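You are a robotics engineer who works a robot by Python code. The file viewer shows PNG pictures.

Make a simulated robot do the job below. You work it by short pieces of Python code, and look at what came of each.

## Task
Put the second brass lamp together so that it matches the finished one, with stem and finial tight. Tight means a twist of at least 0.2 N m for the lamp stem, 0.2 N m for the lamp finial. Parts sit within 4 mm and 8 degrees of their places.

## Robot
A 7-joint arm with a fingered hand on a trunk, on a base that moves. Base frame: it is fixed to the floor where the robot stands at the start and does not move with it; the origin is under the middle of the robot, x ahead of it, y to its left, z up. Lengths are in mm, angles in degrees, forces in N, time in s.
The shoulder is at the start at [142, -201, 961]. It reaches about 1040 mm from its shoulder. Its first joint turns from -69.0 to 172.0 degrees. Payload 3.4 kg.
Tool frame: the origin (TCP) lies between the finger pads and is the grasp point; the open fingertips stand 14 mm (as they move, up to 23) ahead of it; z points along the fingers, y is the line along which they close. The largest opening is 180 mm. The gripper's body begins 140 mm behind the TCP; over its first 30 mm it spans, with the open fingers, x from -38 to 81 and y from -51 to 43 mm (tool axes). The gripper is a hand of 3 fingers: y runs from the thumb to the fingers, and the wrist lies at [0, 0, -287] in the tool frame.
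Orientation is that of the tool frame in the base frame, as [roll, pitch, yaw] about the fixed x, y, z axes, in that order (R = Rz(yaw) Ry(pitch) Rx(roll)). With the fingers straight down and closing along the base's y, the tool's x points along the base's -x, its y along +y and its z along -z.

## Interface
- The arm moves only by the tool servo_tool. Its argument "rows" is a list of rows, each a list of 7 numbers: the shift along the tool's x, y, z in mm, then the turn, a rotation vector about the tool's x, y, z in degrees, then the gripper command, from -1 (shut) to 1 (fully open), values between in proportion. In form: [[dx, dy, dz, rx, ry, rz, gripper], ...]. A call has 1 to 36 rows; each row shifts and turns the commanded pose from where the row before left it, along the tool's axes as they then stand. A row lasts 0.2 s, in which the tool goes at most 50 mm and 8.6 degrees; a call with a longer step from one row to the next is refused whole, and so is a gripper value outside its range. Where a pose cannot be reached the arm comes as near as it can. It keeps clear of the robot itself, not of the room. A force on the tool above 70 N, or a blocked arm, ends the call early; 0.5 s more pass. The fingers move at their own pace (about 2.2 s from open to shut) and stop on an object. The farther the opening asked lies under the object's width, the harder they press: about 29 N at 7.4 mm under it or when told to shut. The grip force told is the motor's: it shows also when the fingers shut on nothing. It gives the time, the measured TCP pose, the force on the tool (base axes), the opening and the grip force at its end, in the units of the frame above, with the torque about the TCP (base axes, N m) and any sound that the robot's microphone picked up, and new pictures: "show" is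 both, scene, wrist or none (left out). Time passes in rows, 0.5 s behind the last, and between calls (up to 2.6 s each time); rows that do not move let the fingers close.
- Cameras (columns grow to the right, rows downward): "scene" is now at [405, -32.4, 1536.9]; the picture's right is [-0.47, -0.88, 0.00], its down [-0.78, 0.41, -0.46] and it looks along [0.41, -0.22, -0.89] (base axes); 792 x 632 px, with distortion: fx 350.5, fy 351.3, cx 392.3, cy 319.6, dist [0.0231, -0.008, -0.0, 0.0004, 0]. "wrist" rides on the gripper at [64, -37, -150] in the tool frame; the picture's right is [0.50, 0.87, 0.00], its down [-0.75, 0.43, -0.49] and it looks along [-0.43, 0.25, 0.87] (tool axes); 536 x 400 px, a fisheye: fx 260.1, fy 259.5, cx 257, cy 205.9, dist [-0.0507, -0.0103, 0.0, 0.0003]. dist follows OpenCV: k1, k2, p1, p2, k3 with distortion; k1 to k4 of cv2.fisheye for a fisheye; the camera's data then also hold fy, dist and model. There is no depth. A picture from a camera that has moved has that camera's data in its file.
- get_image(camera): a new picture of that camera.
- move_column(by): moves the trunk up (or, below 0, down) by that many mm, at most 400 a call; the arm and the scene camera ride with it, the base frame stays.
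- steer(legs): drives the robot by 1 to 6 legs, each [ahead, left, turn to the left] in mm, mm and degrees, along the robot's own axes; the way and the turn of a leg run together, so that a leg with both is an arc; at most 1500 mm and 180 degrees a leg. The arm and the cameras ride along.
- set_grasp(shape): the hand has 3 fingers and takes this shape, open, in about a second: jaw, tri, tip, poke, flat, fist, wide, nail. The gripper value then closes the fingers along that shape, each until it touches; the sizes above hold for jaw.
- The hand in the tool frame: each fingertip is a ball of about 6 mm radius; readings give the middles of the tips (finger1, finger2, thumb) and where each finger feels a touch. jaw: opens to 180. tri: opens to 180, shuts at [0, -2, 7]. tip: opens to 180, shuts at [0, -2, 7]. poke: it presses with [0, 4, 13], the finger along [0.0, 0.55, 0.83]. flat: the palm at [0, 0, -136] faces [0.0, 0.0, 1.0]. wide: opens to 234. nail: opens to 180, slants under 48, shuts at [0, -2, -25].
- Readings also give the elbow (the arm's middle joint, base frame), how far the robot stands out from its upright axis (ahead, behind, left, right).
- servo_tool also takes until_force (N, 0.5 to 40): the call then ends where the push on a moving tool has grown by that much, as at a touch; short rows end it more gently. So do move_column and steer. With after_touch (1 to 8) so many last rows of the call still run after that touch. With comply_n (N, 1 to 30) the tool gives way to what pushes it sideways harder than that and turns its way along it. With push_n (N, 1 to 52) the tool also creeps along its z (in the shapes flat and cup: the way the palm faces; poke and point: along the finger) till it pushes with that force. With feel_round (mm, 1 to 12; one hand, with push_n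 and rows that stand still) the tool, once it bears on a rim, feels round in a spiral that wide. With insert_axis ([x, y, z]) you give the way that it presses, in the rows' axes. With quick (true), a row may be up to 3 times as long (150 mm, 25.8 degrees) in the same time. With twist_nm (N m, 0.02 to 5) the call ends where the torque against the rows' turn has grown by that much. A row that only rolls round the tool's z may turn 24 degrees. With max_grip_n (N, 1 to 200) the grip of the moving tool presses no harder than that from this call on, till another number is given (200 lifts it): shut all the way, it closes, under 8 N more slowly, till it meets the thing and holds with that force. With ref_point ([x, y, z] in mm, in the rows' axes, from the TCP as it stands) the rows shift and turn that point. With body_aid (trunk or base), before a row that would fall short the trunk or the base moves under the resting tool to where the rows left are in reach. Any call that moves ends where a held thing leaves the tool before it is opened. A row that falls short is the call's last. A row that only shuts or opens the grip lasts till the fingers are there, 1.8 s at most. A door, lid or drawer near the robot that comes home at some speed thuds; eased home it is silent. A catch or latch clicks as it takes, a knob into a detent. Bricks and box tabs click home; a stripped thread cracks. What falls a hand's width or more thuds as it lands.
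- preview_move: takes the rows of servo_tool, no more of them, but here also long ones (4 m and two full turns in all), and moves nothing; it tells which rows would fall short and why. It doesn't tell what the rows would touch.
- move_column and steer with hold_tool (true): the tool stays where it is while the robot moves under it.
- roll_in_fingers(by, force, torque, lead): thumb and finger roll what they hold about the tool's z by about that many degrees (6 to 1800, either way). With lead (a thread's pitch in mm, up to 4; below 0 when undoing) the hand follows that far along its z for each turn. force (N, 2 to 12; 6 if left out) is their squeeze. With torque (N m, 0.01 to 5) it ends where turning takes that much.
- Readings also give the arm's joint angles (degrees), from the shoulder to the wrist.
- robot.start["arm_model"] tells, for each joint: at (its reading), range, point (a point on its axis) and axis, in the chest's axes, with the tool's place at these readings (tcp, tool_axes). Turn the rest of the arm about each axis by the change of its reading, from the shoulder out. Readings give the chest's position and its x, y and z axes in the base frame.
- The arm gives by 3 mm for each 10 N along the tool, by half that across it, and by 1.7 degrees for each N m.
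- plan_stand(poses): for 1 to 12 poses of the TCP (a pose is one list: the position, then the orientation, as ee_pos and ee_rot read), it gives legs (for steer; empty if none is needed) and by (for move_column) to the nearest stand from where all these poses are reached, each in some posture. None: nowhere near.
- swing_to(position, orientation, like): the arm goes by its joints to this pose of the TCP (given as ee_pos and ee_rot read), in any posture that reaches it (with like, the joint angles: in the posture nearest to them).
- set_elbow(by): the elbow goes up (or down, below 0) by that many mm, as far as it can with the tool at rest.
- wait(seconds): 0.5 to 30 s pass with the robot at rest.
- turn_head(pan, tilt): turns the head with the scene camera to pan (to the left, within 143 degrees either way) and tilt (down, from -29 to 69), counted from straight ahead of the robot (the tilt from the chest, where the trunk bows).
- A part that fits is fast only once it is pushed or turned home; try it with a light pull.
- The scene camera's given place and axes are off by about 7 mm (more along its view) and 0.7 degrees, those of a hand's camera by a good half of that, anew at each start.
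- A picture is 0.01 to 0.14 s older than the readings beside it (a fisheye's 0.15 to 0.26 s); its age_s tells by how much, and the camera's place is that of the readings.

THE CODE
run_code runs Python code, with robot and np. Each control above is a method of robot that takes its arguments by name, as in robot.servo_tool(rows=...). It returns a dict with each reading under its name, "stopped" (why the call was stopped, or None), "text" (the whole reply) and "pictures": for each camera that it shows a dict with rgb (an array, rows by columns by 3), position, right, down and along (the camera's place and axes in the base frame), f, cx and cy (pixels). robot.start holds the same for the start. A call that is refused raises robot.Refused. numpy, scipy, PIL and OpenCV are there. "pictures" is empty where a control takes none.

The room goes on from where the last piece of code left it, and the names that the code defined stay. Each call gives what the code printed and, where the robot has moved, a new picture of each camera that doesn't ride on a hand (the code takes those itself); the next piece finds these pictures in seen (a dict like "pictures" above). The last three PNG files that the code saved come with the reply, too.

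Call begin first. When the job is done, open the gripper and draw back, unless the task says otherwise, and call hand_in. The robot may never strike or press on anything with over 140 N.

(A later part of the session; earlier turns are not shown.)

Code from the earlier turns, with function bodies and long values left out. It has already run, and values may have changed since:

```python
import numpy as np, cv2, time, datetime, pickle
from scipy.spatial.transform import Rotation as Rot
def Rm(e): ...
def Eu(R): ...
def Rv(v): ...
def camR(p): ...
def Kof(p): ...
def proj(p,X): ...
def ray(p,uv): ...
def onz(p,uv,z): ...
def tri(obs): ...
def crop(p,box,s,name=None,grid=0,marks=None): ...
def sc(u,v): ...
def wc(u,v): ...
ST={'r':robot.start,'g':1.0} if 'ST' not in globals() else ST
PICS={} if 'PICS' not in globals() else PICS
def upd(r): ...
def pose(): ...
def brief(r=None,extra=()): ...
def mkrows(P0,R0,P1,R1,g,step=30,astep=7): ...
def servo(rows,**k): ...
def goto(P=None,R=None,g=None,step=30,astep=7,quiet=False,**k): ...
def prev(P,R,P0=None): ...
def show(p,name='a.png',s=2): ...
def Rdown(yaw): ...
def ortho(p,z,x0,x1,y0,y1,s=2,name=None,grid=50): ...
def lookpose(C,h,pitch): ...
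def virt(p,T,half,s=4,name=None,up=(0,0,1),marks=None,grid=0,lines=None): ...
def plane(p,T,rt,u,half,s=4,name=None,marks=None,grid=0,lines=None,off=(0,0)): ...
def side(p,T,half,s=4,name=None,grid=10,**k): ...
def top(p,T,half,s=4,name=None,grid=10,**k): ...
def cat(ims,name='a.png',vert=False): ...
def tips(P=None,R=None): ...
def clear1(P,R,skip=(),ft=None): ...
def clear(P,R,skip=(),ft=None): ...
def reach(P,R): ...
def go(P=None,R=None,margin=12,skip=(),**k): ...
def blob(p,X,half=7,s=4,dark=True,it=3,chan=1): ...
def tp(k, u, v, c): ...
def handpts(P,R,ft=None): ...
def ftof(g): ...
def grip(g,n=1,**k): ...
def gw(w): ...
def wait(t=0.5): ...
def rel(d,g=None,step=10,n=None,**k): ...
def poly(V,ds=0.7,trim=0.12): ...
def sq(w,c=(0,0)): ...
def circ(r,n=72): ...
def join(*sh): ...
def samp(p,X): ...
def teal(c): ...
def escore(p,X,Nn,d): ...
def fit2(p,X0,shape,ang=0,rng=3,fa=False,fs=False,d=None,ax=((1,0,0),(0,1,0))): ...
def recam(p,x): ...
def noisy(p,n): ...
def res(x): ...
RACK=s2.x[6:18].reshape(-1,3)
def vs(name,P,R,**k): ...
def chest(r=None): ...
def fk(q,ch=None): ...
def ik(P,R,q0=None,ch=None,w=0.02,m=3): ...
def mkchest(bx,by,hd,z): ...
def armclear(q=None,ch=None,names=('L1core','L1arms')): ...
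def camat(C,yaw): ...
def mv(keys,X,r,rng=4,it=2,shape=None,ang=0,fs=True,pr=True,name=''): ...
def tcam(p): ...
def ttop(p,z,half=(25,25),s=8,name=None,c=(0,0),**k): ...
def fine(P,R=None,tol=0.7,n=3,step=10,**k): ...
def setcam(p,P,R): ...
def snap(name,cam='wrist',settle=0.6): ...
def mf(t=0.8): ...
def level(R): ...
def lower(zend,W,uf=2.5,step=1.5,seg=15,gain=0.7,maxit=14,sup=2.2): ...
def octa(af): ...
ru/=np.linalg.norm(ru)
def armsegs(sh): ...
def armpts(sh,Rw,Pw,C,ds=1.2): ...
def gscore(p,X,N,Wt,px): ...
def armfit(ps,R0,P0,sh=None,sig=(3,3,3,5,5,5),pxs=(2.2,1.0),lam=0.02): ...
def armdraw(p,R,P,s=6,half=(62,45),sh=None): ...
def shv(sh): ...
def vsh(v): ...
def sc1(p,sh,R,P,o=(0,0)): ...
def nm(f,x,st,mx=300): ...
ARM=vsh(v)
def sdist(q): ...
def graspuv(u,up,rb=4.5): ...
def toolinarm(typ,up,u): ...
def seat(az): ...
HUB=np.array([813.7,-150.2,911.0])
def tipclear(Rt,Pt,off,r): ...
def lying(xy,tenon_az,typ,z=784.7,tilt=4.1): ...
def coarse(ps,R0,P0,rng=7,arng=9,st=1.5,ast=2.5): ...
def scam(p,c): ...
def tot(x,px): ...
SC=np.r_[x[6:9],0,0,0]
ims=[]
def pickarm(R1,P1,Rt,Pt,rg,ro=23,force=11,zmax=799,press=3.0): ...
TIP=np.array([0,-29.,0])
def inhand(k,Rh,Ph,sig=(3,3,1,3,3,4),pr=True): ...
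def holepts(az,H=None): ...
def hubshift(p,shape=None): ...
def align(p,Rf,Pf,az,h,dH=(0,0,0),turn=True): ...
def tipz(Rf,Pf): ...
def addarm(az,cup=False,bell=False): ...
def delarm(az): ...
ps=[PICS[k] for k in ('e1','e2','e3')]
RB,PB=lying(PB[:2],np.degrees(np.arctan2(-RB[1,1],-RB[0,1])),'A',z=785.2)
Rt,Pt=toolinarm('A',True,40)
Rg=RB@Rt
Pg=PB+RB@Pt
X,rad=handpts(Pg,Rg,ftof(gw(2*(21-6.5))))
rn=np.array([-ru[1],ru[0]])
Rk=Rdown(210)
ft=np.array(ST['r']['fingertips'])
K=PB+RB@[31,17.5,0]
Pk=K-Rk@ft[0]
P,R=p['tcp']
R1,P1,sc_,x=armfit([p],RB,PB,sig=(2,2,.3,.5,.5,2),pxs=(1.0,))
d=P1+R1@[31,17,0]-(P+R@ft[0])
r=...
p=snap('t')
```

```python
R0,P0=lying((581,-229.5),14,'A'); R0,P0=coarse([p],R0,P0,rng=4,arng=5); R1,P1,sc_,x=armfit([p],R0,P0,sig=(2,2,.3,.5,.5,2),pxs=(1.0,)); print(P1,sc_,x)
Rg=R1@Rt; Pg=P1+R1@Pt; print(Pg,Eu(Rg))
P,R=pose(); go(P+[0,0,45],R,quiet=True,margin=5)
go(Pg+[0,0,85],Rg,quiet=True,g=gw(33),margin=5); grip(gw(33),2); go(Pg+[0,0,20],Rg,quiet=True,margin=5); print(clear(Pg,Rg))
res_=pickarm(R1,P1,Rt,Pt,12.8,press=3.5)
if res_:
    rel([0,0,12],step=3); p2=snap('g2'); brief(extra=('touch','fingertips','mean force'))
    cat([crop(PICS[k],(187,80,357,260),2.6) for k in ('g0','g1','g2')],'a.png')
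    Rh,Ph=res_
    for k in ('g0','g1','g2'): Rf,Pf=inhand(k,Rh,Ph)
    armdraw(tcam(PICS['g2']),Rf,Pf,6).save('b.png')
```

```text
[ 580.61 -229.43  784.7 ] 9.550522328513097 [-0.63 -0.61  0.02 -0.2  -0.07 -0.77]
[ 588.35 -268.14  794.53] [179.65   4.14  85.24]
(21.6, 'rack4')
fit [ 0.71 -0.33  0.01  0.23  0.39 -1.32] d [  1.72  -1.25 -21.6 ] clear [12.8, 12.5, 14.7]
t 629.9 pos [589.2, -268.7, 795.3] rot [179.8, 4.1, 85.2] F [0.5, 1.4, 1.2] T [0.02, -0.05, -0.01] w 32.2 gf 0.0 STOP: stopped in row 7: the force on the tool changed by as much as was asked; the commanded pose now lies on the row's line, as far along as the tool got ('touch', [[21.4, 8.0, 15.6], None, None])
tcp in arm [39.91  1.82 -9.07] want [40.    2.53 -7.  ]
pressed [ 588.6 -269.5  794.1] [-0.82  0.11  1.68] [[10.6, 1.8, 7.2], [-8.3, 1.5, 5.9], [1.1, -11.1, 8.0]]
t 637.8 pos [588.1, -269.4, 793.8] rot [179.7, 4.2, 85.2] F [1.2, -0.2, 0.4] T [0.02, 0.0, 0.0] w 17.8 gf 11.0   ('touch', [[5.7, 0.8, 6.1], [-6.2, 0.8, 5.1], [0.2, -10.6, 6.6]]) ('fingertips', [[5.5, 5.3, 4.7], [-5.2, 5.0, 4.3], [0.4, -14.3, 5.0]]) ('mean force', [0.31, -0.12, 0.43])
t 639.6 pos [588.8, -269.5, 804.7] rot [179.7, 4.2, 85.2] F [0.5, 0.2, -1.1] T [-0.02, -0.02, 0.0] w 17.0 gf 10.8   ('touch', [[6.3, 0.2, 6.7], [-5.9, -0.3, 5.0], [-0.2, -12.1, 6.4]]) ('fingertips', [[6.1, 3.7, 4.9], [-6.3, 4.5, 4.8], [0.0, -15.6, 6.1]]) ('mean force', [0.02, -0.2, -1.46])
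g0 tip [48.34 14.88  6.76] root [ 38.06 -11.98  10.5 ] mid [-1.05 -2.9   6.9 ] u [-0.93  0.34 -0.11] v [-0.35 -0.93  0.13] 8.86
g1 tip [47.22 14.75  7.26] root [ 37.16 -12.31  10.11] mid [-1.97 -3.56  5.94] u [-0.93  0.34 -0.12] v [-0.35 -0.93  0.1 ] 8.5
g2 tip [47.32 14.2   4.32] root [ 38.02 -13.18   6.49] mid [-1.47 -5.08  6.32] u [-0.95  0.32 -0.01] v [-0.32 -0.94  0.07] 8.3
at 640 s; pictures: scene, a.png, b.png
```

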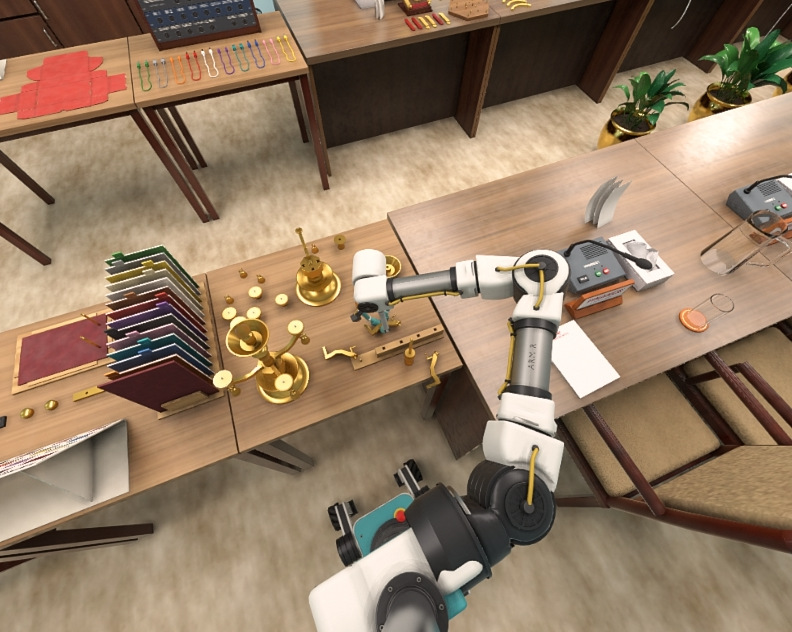

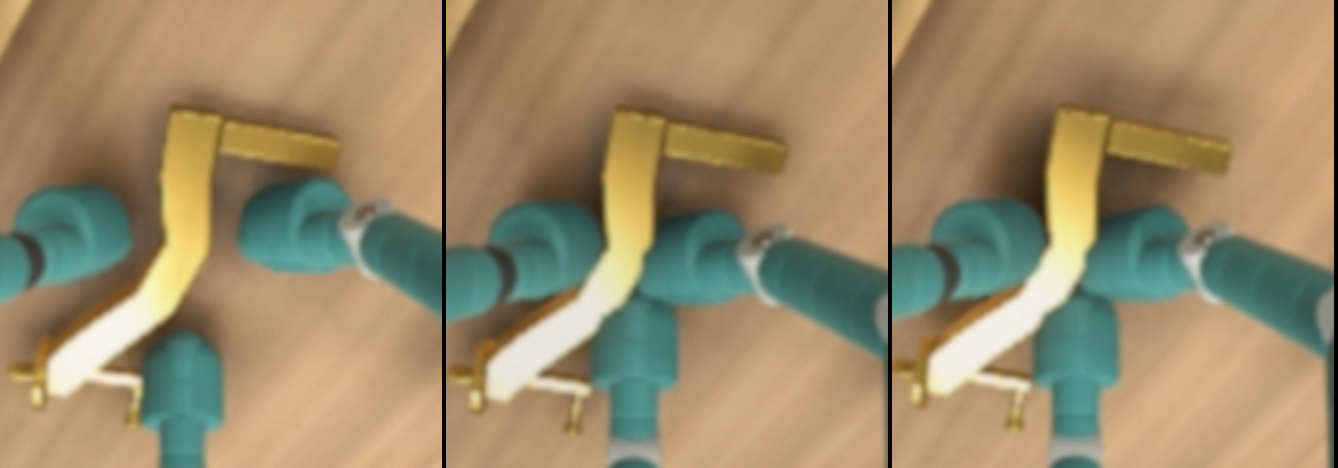

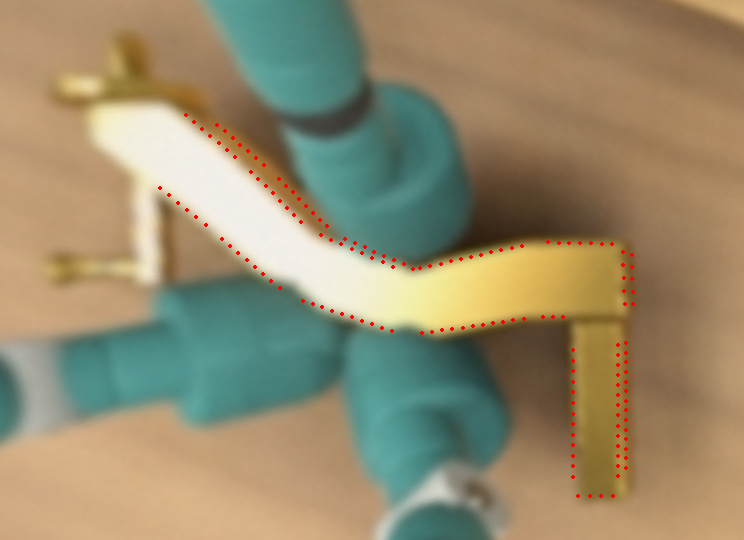

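```python
AZ=173.6; Ra,Pa=seat(AZ); RI=Ra@Rf.T; PI=Pa-RI@Pf; print(PI,Eu(RI))
rel([0,0,170],step=25)
go([700,-260,985],RI,astep=7,quiet=True); print(ST['r']['joint angles'])
go(PI+[0,0,42],RI,step=25); print(ST['r']['joint angles'],ST['r']['fingertips'],ST['r'].get('touch'))
p=snap('i1'); q=tcam(p)
R2,P2,sc_,x=armfit([q],Rf,Pf+[0,1.5,0],sig=(2,2,.5,1,1,3),pxs=(1.6,1.0)); print(sc_,x,P2+R2@TIP,R2[:,0],R2[:,1])
P,R=p['tcp']; dH=hubshift(p); print(dH)
X,N,Wt=armpts(ARM,R@R2,P+R@P2,p['position'],ds=2.5)
M=np.vstack([X[Wt>.2]]+[holepts(a,HUB+dH) for a in (-6.4,83.6,173.6,-96.4)])
cat([crop(p,(190,70,370,250),4),crop(p,(190,70,370,250),4,marks=M)],'a.png')
```

```text
[ 750.91 -149.09  910.26] [-85.48  18.71  -5.73]
[62.0, 45.8, -38.2, 54.2, 150.1, -86.3, 113.9]
t 648.5 pos [751.1, -147.6, 951.3] rot [-85.3, 18.8, -5.6] F [-0.5, 0.3, -1.4] T [-0.02, 0.02, -0.02] w 18.2 gf 11.1  
[61.9, 31.0, -32.2, 49.3, 137.0, -81.9, 113.7] [[6.1, 3.7, 4.9], [-6.3, 4.5, 4.8], [0.0, -15.6, 6.1]] [[5.9, -0.1, 5.5], [-5.5, 0.1, 4.3], [0.1, -10.8, 6.8]]
6.1823946213944 [-0.53  0.45 -0.12  0.05 -0.61 -1.07] [48.02 14.26  3.9 ] [-0.94  0.34 -0.  ] [-0.34 -0.94  0.08]
[ 0.3  -0.06 -0.16]
at 649 s; pictures: scene, a.png
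```

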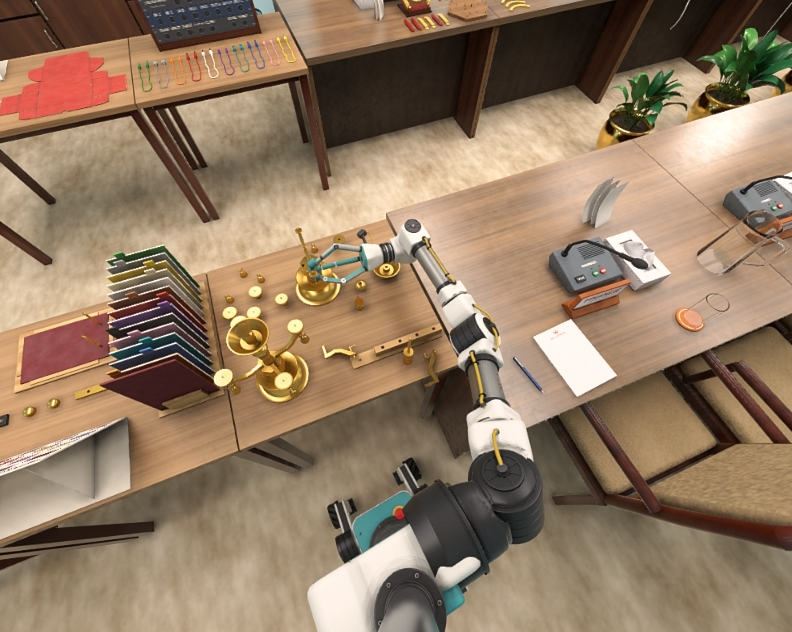

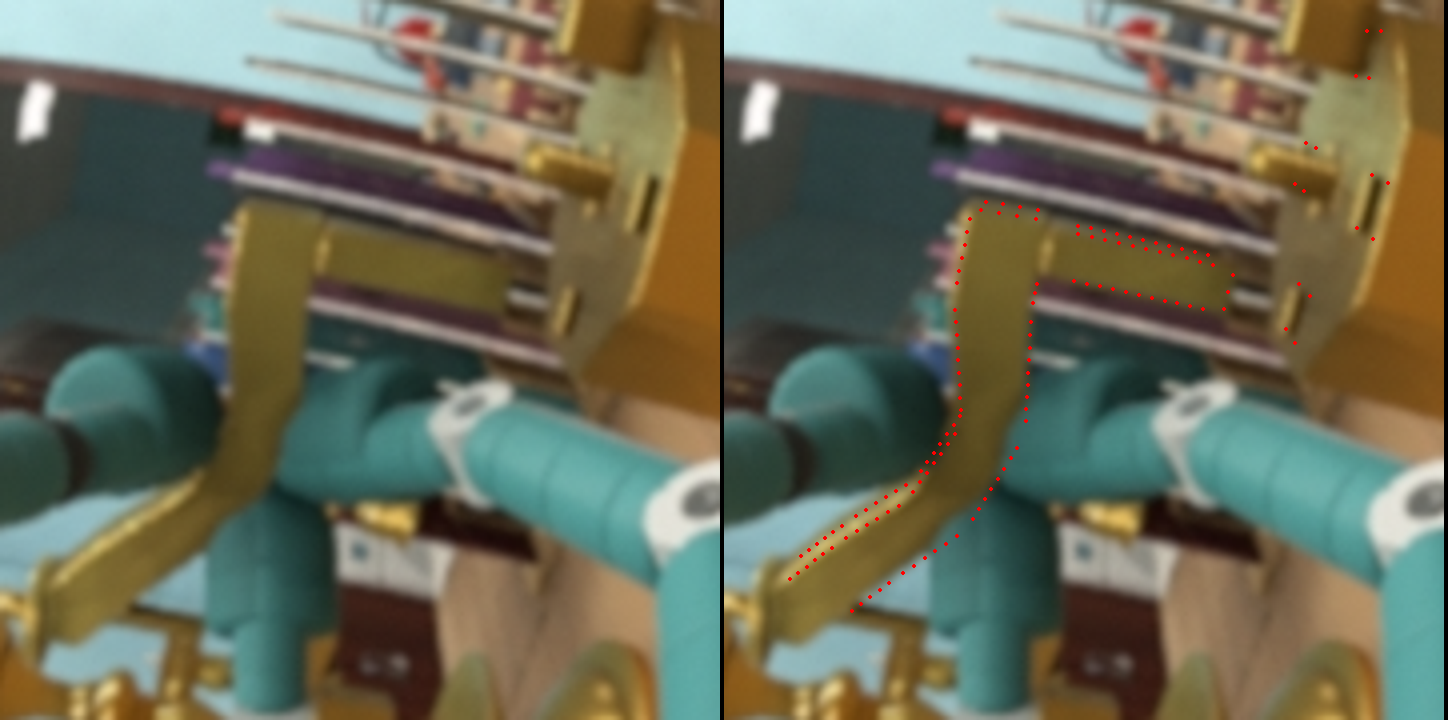

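```python
Rf,Pf=R2,P2
align(p,Rf,Pf,AZ,4,dH)
p=snap('i2'); W=np.array(ST['r']['mean force']); dH=hubshift(p); P,R=p['tcp']; e=P+R@(Pf+Rf@TIP)-seat(AZ)[1]-dH; print(dH,e,W)
rel([-e[0]*.7,-e[1]*.7,0],n=1)
r=rel([0,0,-13],step=.7,until_force=1.5); brief(); print(tipz(Rf,Pf)-seat(AZ)[1],mf(.6)-W)
p=snap('i3',settle=0)
cat([crop(PICS[k],(230,85,360,185),5.5) for k in ('i2','i3')],'a.png')
```

```text
tip now [ 1.04  0.74 12.44] turn [0.01 1.03 0.51]
[-0.07 -0.02 -0.09] [-0.5  -0.23  4.62] [-0.03  0.03 -1.19]
t 654.8 pos [750.0, -148.6, 934.7] rot [-85.5, 19.6, -5.3] F [-1.2, 0.0, -1.2] T [0.02, -0.01, 0.02] w 18.2 gf 11.3  
[-0.77  0.36 -5.51] [-0.48  0.5  -0.13]
at 655 s; pictures: scene, a.png
```

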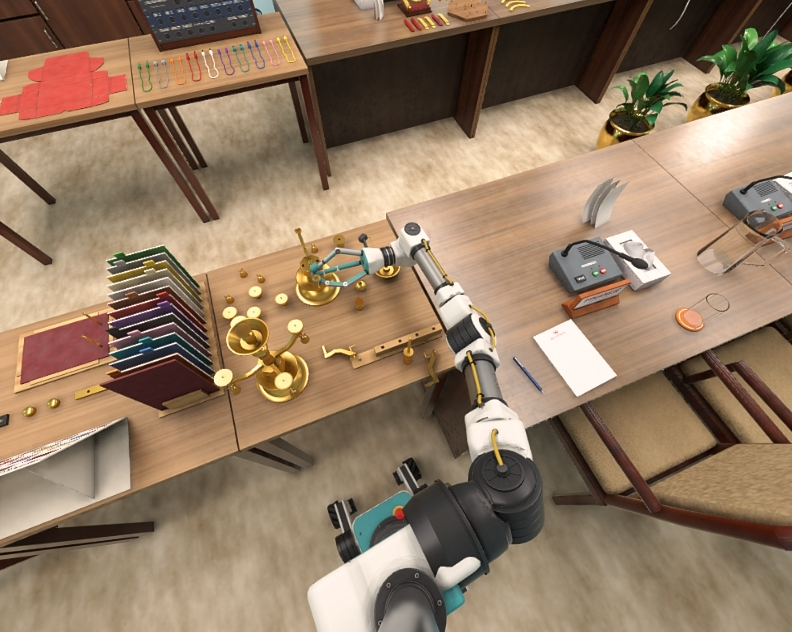

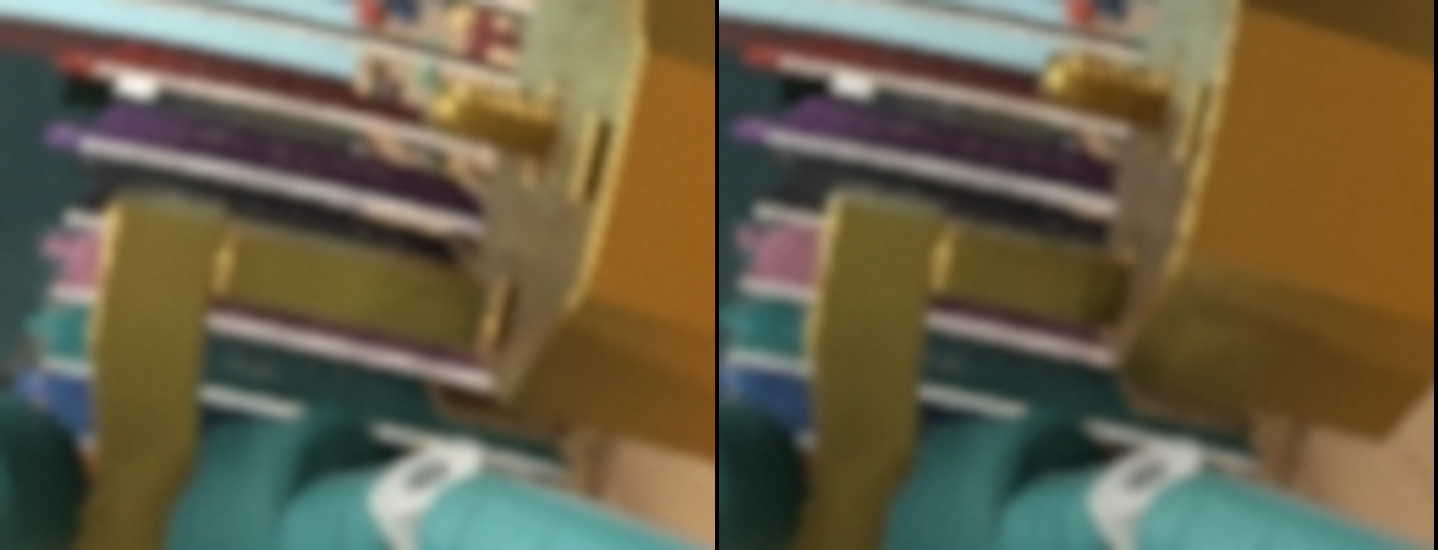

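```python
W=np.array([0,0,-1.25])
print(lower(907,W,uf=3.5,step=1,seg=10,gain=0.4,maxit=6,sup=2.5)); print(tipz(Rf,Pf)-seat(AZ)[1])
grip(gw(30),3); print(mf()); p=snap('i5',settle=0); brief(extra=('touch',))
P,R=pose(); r=rel(-R[:,2]*45,step=5,until_force=3); brief()
p=snap('i6'); Ra,Pa=seat(AZ); X,N,Wt=armpts(ARM,Ra,Pa,p['position'],ds=3)
cat([crop(PICS['i5'],(190,70,370,250),3.5),crop(p,(190,60,370,240),3.5,marks=X[Wt>.2])],'a.png')
```

```text
z 923.7 xy [ 749.4 -151.5] dF [-0.3   0.1   3.67] w 18.7 
borne
[ -1.22  -2.48 -16.3 ]
[-0.26 -0.44  0.22]
t 661.0 pos [748.9, -151.0, 922.9] rot [-85.6, 19.6, -5.2] F [0.0, -0.1, 0.3] T [0.01, -0.03, 0.03] w 29.1 gf 0.0   ('touch', None)
t 664.2 pos [743.0, -196.8, 919.7] rot [-85.6, 19.6, -5.2] F [-0.3, -0.6, -0.3] T [0.01, -0.02, 0.0] w 29.1 gf 0.0
at 665 s; pictures: scene, a.png
```

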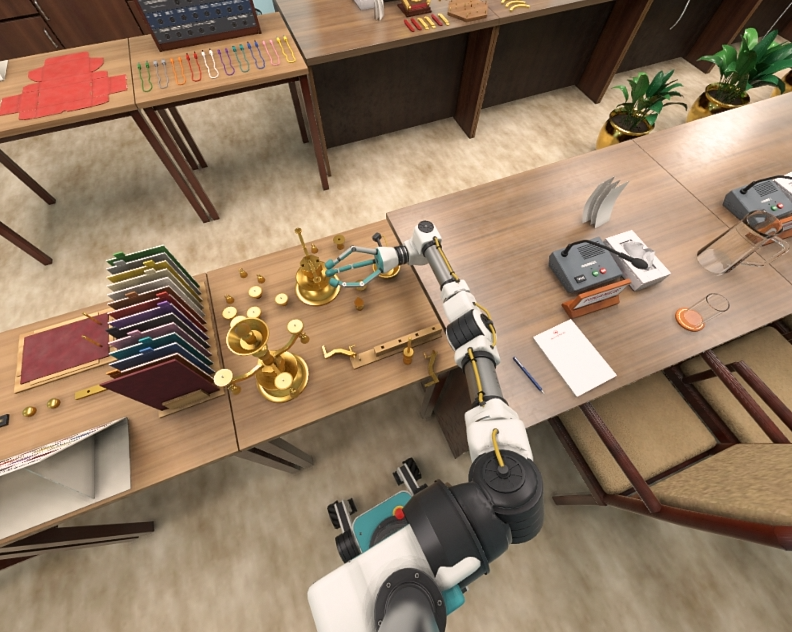

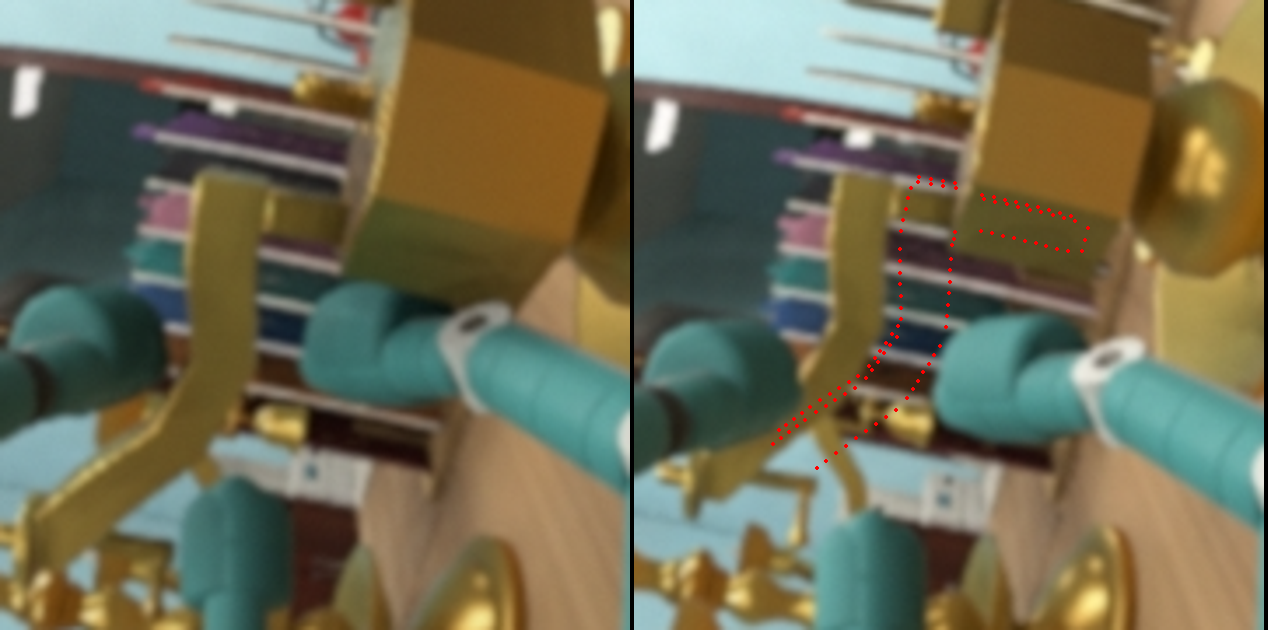

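```python
P,R=pose(); go(P+[-10,-30,100],R,quiet=True,margin=8)
go([640,-230,1030],Rdown(80),quiet=True); 
r=upd(robot.steer(legs=[[140,0,0]]))
Ra,Pa=seat(173.6); Pa=Pa+[0,0,14]
go(Pa+Ra@[18,0,0]+[0,0,90],Rdown(173.6),quiet=True,g=gw(70)); print(ST['r']['joint angles'])
vs('a1',Pa+Ra@[18,0,0]+[0,0,75],Rdown(173.6)); vs('a2',Pa+Ra@[18,0,0]+[0,0,75],Rdown(60)); vs('a3',Pa+Ra@[18,0,0]+[0,0,75],Rdown(240))
ps=[PICS[k] for k in ('a1','a2','a3')]
R1,P1,sc_,x=armfit(ps,Ra,Pa,sig=(1,2,1,1,2,1.5),pxs=(1.5,1.0)); print(P1-seat(173.6)[1],x,sc_)
ims=[]
for p in ps:
    X,N,Wt=armpts(ARM,R1,P1,p['position'],ds=3); ims.append(top(p,[790,-148,930],(35,95),4.5,grid=0,marks=X[Wt>.2]))
cat(ims,'a.png')
```

```text
Traceback (most recent call last):
  File "code81", line 3, in <module>
    go([640,-230,1030],Rdown(80),quiet=True);
    ~~^^^^^^^^^^^^^^^^^^^^^^^^^^^^^^^^^^^^^^
Exception: would fall short: row 4, 5, 6, 7, 8, 9, 10, 11, 12, 13, 14 (row 4: joint 6 at its end (1 is at the shoulder); short by 4.0 mm and 6.0 degrees; another posture of the arm reaches the last pose; with body_aid the robot looks for a place from which the rows are in reach)
at 667 s; pictures: scene
```

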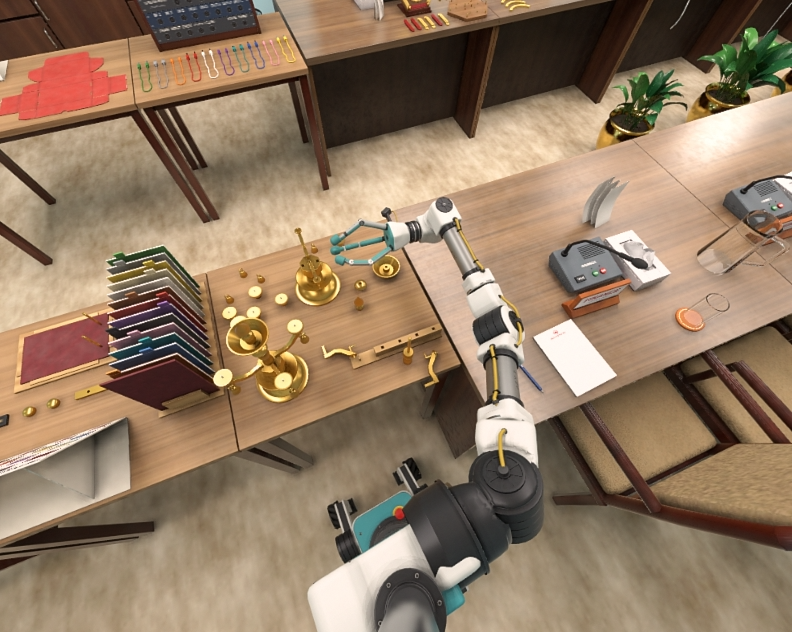

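```python
brief(extra=('elbow','joint angles'))
r=upd(robot.set_elbow(by=150)); brief(extra=('elbow','joint angles'))
print(reach([640,-230,1030],Rdown(80)))
go([640,-230,1030],Rdown(80),quiet=True); 
r=upd(robot.steer(legs=[[140,0,0]]))
Ra,Pa=seat(173.6); Pa=Pa+[0,0,14]
go(Pa+Ra@[18,0,0]+[0,0,90],Rdown(173.6),quiet=True,g=gw(70)); print(ST['r']['joint angles'])
vs('a1',Pa+Ra@[18,0,0]+[0,0,78],Rdown(173.6),margin=8); vs('a2',Pa+Ra@[18,0,0]+[0,0,78],Rdown(60),margin=8)
go(None,Rdown(150),quiet=True,margin=8); vs('a3',Pa+Ra@[18,0,0]+[0,0,78],Rdown(240),margin=8)
ps=[PICS[k] for k in ('a1','a2','a3')]
R1,P1,sc_,x=armfit(ps,Ra,Pa,sig=(1,2,1,1,2,1.5),pxs=(1.5,1.0)); print(P1-seat(173.6)[1],x,sc_)
ims=[]
for p in ps:
    X,N,Wt=armpts(ARM,R1,P1,p['position'],ds=3); ims.append(top(p,[780,-148,930],(45,85),4.5,grid=0,marks=X[Wt>.2]))
cat(ims,'a.png')
```

```text
t 666.5 pos [733.0, -224.1, 1019.9] rot [-85.4, 19.8, -5.1] F [0.5, -0.5, -0.4] T [-0.02, 0.01, 0.0] w 29.1 gf 0.1   ('elbow', [330.5, -460.9, 1020.0]) ('joint angles', [64.5, 39.2, -30.8, 53.1, 140.7, -86.2, 121.3])
t 668.0 pos [734.5, -224.8, 1021.3] rot [-85.4, 19.8, -5.1] F [-0.2, 0.4, -0.4] T [0.02, 0.0, -0.01] w 29.1 gf 0.1   ('elbow', [338.0, -478.7, 1063.8]) ('joint angles', [74.2, 43.6, -55.4, 48.6, 159.4, -83.5, 112.5])
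(False, 'would fall short: row 4, 5, 6, 7, 8, 9, 10, 11 (row 4: joint 6 at its end (1 is at the shoulder); short by 2.0 mm and 4.0 degrees; another posture of the arm reaches the last pose; with body_aid the robot looks for a place from which the rows are in reach)')
Traceback (most recent call last):
  File "code82", line 5, in <module>
    go([640,-230,1030],Rdown(80),quiet=True);
    ~~^^^^^^^^^^^^^^^^^^^^^^^^^^^^^^^^^^^^^^
Exception: would fall short: row 4, 5, 6, 7, 8, 9, 10, 11 (row 4: joint 6 at its end (1 is at the shoulder); short by 2.0 mm and 4.0 degrees; another posture of the arm reaches the last pose; with body_aid the robot looks for a place from which the rows are in reach)
at 668 s; pictures: scene
```

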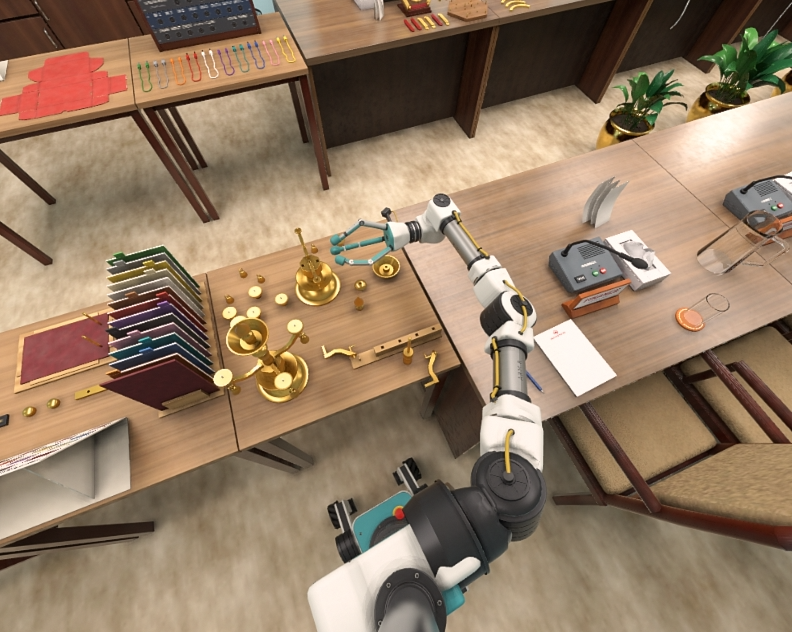

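```python
helpers20=r'''
def gox(P,R,margin=12,skip=(),**k):
    P=np.array(P,float); c=clear(P,R,skip)
    if c[0]<margin: raise Exception('too close %s'%(c,))
    for i in range(7):
        ok,t=reach(P,R)
        if ok: return goto(P,R,quiet=True,**k)
        P0,R0=pose(); dv=Rot.from_matrix(R0.T@R).as_rotvec(degrees=True)
        for f in (.5,.3,.15):
            if reach(P0+(P-P0)*f,R0@Rv(dv*f))[0]: goto(P0+(P-P0)*f,R0@Rv(dv*f),quiet=True,**k); break
        upd(robot.set_elbow(by=80)); print('  elbow',ST['r']['elbow'],ST['r']['joint angles'])
    raise Exception(t)
'''
open('h20.py','w').write(helpers20); exec(helpers20)
gox([640,-230,1030],Rdown(80))
r=upd(robot.steer(legs=[[140,0,0]]))
Ra,Pa=seat(173.6); Pa=Pa+[0,0,14]
gox(Pa+Ra@[18,0,0]+[0,0,90],Rdown(173.6),g=gw(70)); print(ST['r']['joint angles'])
vs('a1',Pa+Ra@[18,0,0]+[0,0,78],Rdown(173.6),margin=8); vs('a2',Pa+Ra@[18,0,0]+[0,0,78],Rdown(60),margin=8)
go(None,Rdown(150),quiet=True,margin=8); vs('a3',Pa+Ra@[18,0,0]+[0,0,78],Rdown(240),margin=8)
ps=[PICS[k] for k in ('a1','a2','a3')]
R1,P1,sc_,x=armfit(ps,Ra,Pa,sig=(1,2,1,1,2,1.5),pxs=(1.5,1.0)); print(P1-seat(173.6)[1],x,sc_)
ims=[]
for p in ps:
    X,N,Wt=armpts(ARM,R1,P1,p['position'],ds=3); ims.append(top(p,[780,-148,930],(45,85),4.5,grid=0,marks=X[Wt>.2]))
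cat(ims,'a.png')
```

```text
elbow [417.4, -360.1, 1150.1] [91.6, 22.7, -40.4, 4.8, 124.5, -114.2, 94.4]
  elbow [417.4, -360.1, 1150.1] [91.6, 22.7, -40.4, 4.8, 124.5, -114.2, 94.5]
  elbow [417.4, -360.1, 1150.1] [91.6, 22.7, -40.4, 4.8, 124.5, -114.2, 94.5]
  elbow [417.4, -360.1, 1150.1] [91.6, 22.7, -40.4, 4.8, 124.5, -114.2, 94.5]
  elbow [417.4, -360.1, 1150.1] [91.6, 22.7, -40.4, 4.8, 124.5, -114.2, 94.5]
  elbow [417.4, -360.1, 1150.1] [91.6, 22.7, -40.4, 4.8, 124.5, -114.2, 94.5]
  elbow [417.4, -360.1, 1150.1] [91.6, 22.7, -40.4, 4.8, 124.5, -114.2, 94.5]
Traceback (most recent call last):
  File "code83", line 16, in <module>
    gox([640,-230,1030],Rdown(80))
    ~~~^^^^^^^^^^^^^^^^^^^^^^^^^^^
Exception: would fall short: row 2, 3, 4, 5, 6, 7, 8, 9, 10 (row 2: joint 6 at its end (1 is at the shoulder); short by 5.0 mm and 7.0 degrees; another posture of the arm reaches the last pose; with body_aid the robot looks for a place from which the rows are in reach)
at 674 s; pictures: scene
```

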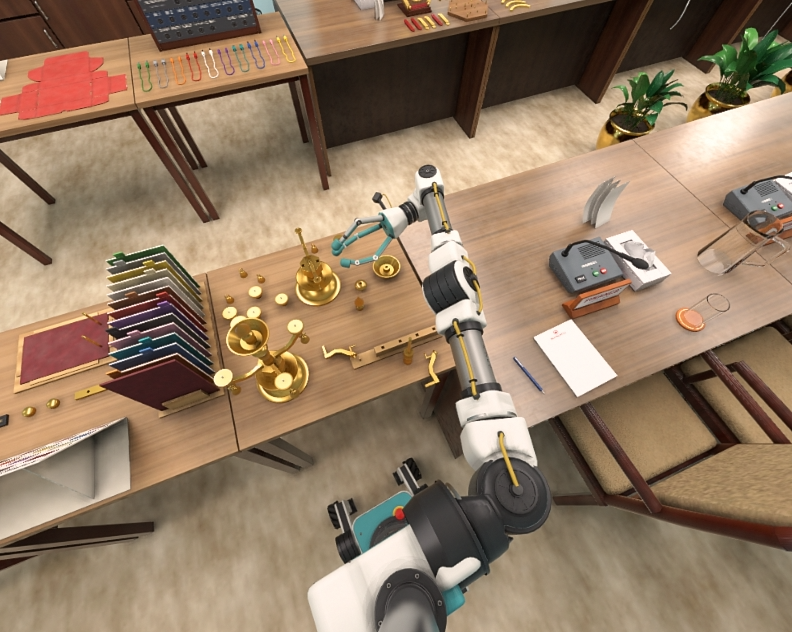

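```python
P,R=pose(); print(P,Eu(R))
go([600,-250,1020],R,quiet=True)
gox([610,-240,1020],Rdown(60)); print(ST['r']['joint angles'])
r=upd(robot.steer(legs=[[140,0,0]]))
Ra,Pa=seat(173.6); Pa=Pa+[0,0,14]
gox(Pa+Ra@[18,0,0]+[0,0,90],Rdown(60),g=gw(70)); print(ST['r']['joint angles'])
vs('a1',Pa+Ra@[18,0,0]+[0,0,78],Rdown(60),margin=8); vs('a2',Pa+Ra@[18,0,0]+[0,0,78],Rdown(173.6),margin=8)
vs('a3',Pa+Ra@[18,0,0]+[0,0,78],Rdown(250),margin=8)
ps=[PICS[k] for k in ('a1','a2','a3')]
R1,P1,sc_,x=armfit(ps,Ra,Pa,sig=(1,2,1,1,2,1.5),pxs=(1.5,1.0)); print(P1-seat(173.6)[1],x,sc_)
ims=[]
for p in ps:
    X,N,Wt=armpts(ARM,R1,P1,p['position'],ds=3); ims.append(top(p,[780,-148,930],(45,85),4.5,grid=0,marks=X[Wt>.2]))
cat(ims,'a.png')
```

```text
[ 722.8 -226.3 1021.4] [-96.4   8.3   4. ]
[109.0, 44.5, -83.3, 101.2, 101.9, -103.6, 89.1]
[108.4, 32.5, -84.0, 94.2, 101.1, -101.9, 93.9]
[ 0.18 -1.02 15.23] [-0.25  0.44 -1.97 -1.15  1.52 -1.26] 6.16620529529492
at 694 s; pictures: scene, a.png
```

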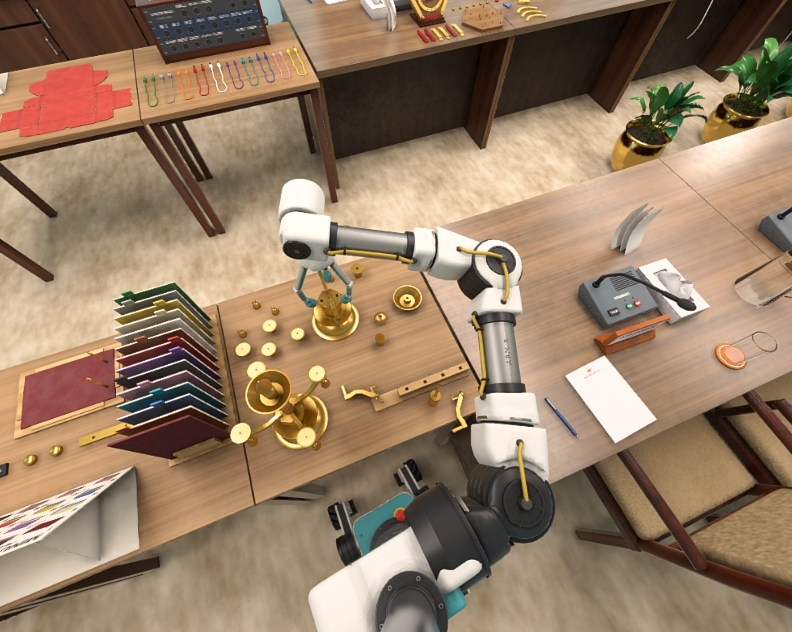

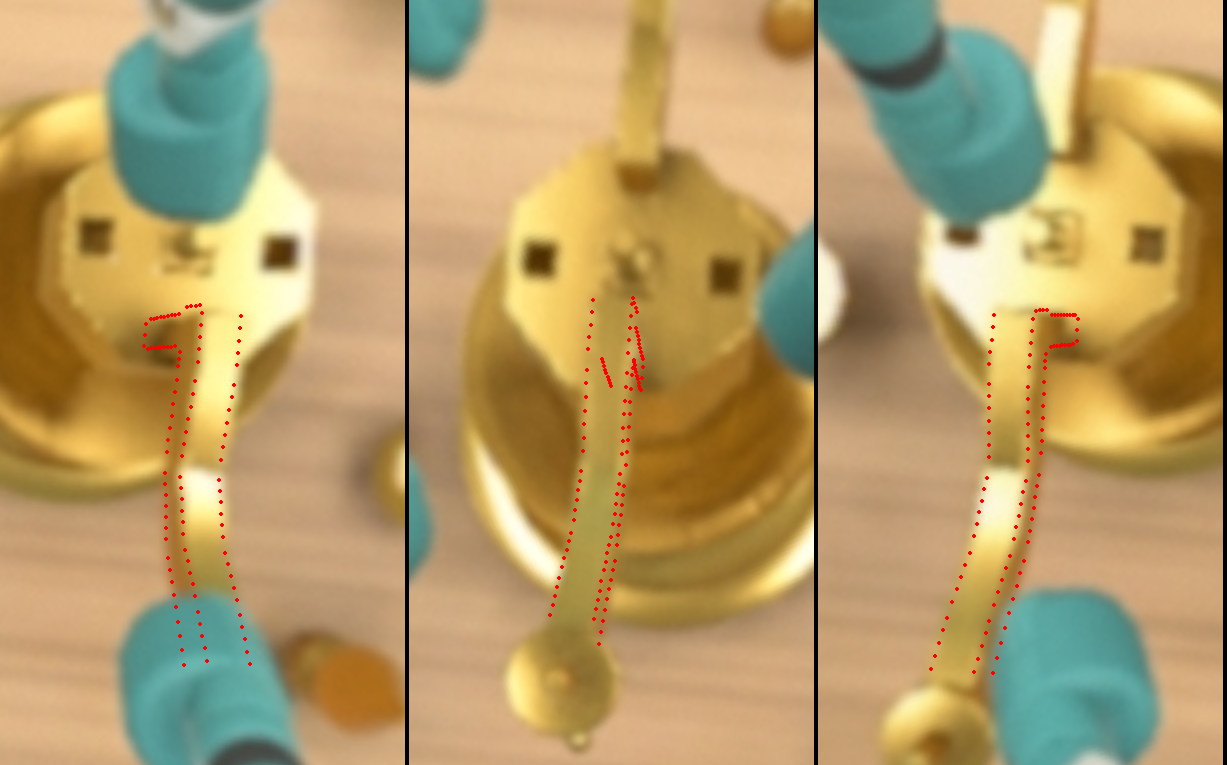

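```python
helpers21=r'''
def regrip(R1,P1,yaw,force=18):
    Rg=Rdown(yaw); G=P1+R1@[18,4.5,0]+[0,0,7]+Rg[:,1]*4.5
    go(G+[0,0,70],Rg,quiet=True,margin=5,g=gw(30)); grip(gw(30),2); go(G+[0,0,22],Rg,quiet=True,margin=2)
    p=snap('t'); P,R=p['tcp']; R2,P2,sc_,x=armfit([p],R1,P1,sig=(.5,.3,2,.3,1,.3),pxs=(1.0,)); print('fit',x)
    G=P2+R2@[18,4.5,0]+[0,0,7]+Rg[:,1]*4.5; d=G-P; print(d)
    rel([d[0],d[1],0],n=1); r=rel([0,0,d[2]],step=2,until_force=2); brief(extra=('touch',))
    if r['stopped']: return None
    p=snap('g0'); P,R=p['tcp']
    grip(-1,1,max_grip_n=force); grip(-1,3); brief(extra=('touch','fingertips','mean force'))
    return R.T@R2,R.T@(P2-P)
def raise_(zend,W,uf=3,gain=.4,maxit=8):
    for i in range(maxit):
        dz=min(10,zend-pose()[0][2])
        if dz<.7: return 'end'
        r=rel([0,0,dz],step=1,until_force=uf); F=mf(.5)-W; print('  z %.1f'%pose()[0][2],'dF',F,'stop' if r['stopped'] else '')
        if np.hypot(*F[:2])>0.5: rel([*np.clip(F[:2]*gain,-1.2,1.2),0],n=1)
    return 'many'
'''
open('h21.py','w').write(helpers21); exec(helpers21)
res_=regrip(R1,P1,174.3)
if res_:
    Rh,Ph=res_; z0=pose()[0][2]; F=np.array(ST['r']['mean force']); rel([*np.clip(F[:2]*.4,-1.5,1.5),0],n=1)
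    p1=snap('g1')
    print(raise_(z0+22,np.array([0,0,-1.1]))); p2=snap('g2'); brief(extra=('touch','fingertips','mean force'))
    cat([crop(PICS[k],(187,70,337,250),3) for k in ('g0','g1','g2')],'a.png')
```

```text
fit [ 0.06  0.01  0.81 -0.27  0.74  0.01]
[ -0.59   1.35 -21.53]
t 702.5 pos [773.2, -141.3, 936.2] rot [179.8, 0.1, 174.4] F [0.3, 0.5, 0.1] T [0.0, 0.0, -0.04] w 28.5 gf 0.1   ('touch', None)
t 705.5 pos [774.1, -142.8, 936.7] rot [179.8, 0.1, 174.4] F [-0.7, 0.1, 0.0] T [0.0, 0.01, -0.02] w 12.1 gf 17.9   ('touch', [[0.8, 2.4, 6.7], None, [0.7, -10.1, 6.9]]) ('fingertips', [[3.4, 3.6, 6.0], [-5.1, 3.3, 4.6], [-0.1, -11.9, 5.6]]) ('mean force', [-0.5, 0.04, 0.16])
  z 939.0 dF [1.41 0.17 1.08] stop
  z 940.9 dF [-0.56 -0.32  1.82] stop
  z 941.8 dF [ 0.3  -0.29  0.15] stop
  z 941.6 dF [-0.06 -0.7   0.07] stop
  z 941.7 dF [ 0.73 -0.35  0.67] stop
  z 951.5 dF [-0.11  0.21 -0.31] 
  z 959.5 dF [-0.09  0.2  -0.08] 
end
t 727.9 pos [773.9, -142.7, 959.4] rot [179.8, 0.2, 174.4] F [0.4, -0.2, -1.2] T [-0.01, 0.01, 0.02] w 10.9 gf 18.0   ('touch', [[5.7, 0.9, 6.2], None, [1.1, -9.3, 5.9]]) ('fingertips', [[8.7, 2.2, 6.3], [3.0, 5.5, 2.6], [0.4, -13.3, 5.6]]) ('mean force', [0.1, 0.01, -1.53])
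at 728 s; pictures: scene, a.png
```

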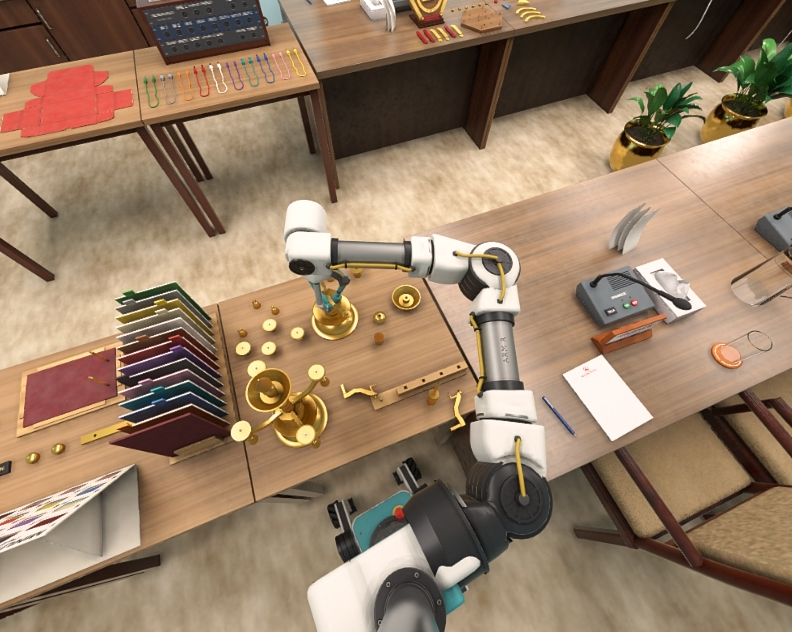

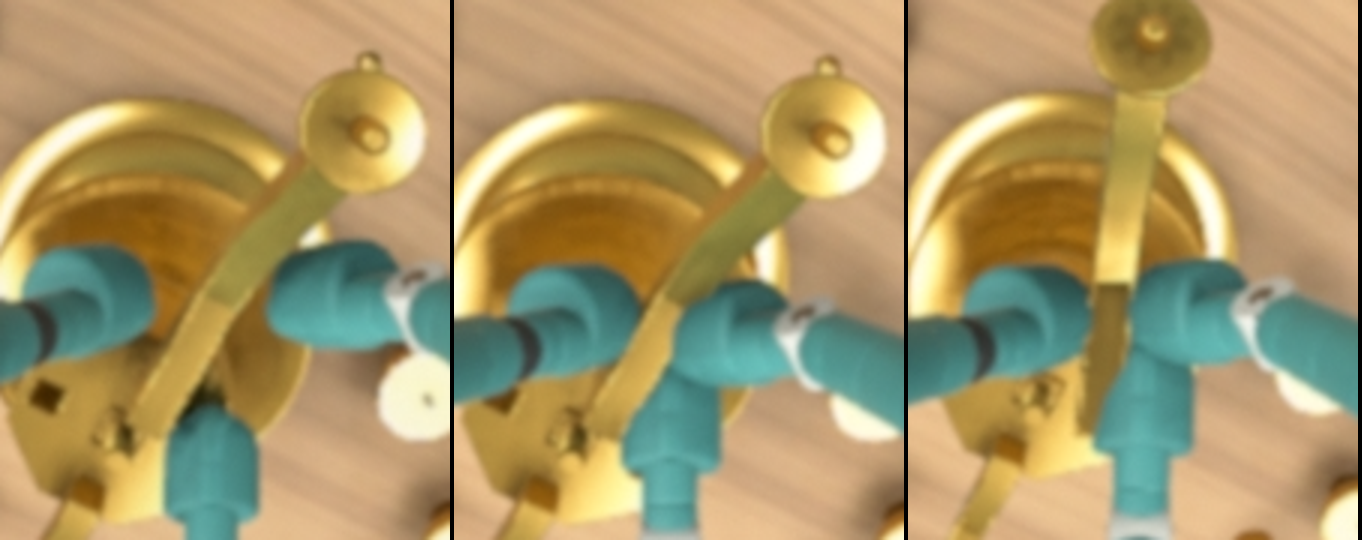

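```python
q=tcam(PICS['g2']); G=Ph+Rh@[18,4.5,0]; print(G)
def discpts(R,P,C):
    a=np.linspace(0,2*np.pi,36,endpoint=False); e=np.c_[np.cos(a),0*a,np.sin(a)]
    X=(np.array([78.3,36.8,0])+10.5*e)@R.T+P; T=np.cross(e,[0,1,0])@R.T; N=np.cross(T,X-C); return X,N/np.linalg.norm(N,axis=1)[:,None],np.full(36,1.5)
def fullscore(p,R,P,px):
    X,N,W=armpts(ARM,R,P,p['position'],ds=2); keep=((X-P)@R[:,1]>-4)|((X-P)@R[:,0]>6); X2,N2,W2=discpts(R,P,p['position'])
    return gscore(p,np.vstack([X[keep],X2]),np.vstack([N[keep],N2]),np.r_[W[keep],W2],px)
def pz(x): R=Rv([0,0,x[5]])@Rh@Rv([x[3],0,x[4]]); return R,G+x[:3]-R@[18,4.5,0]
for k in ('g0','g1','g2'):
    q=tcam(PICS[k])
    c=sorted(((-fullscore(q,*pz(np.array([dx,dy,0,0,pt,yw])),1.5),dx,dy,pt,yw) for dx in (-2,0,2) for dy in (-2,0,2) for pt in range(-30,7,3) for yw in (range(-34,-14,2) if k=='g2' else (-2,0,2))))[:3]
    for b in c[:2]:
        f=lambda x:-fullscore(q,*pz(x),1.0)+.02*((x[:4]/[3,3,1.5,3])**2).sum()
        x=nm(f,[b[1],b[2],0,0,b[3],b[4]],[.6,.6,.6,2,2,1],500); print(k,x,f(x))
R2,P2=pz(x); X,N,Wt=armpts(ARM,R2,P2,q['position'],ds=2.5)
P,R=PICS['g2']['tcp']; print('tip',P+R@(P2+R2@TIP))
s_=scam(snap('ts',cam='scene',settle=0),SC); uv=proj(s_,P)[0]; Xs=armpts(ARM,R@R2,P+R@P2,s_['position'],ds=4)[0]
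cat([crop(q,(207,50,327,250),4.5,marks=np.vstack([X[Wt>.2],discpts(R2,P2,q['position'])[0]])),crop(s_,(uv[0]-35,uv[1]-40,uv[0]+35,uv[1]+50),10)],'a.png')
```

```text
[-0.49 -4.68  6.22]
g0 [-0.45 -0.75 -1.79 -1.08 -3.75  2.13] -6.503291552646295
g0 [ 2.73 -0.59 -0.71 -1.77  2.48  0.86] -6.605364567633472
g1 [ 2.14  0.18 -0.42 -1.34  1.64  1.67] -6.637312359852326
g1 [ 0.41  0.21 -0.09 -2.21 -0.97  2.78] -6.588671915939207
g2 [  3.55  -0.59  -0.34   1.72 -14.92 -21.38] -6.996086741251492
g2 [  3.59  -0.6   -0.02   1.78 -14.73 -21.39] -6.997783702705464
tip [ 796.23 -139.32  926.11]
at 728 s; pictures: a.png
```

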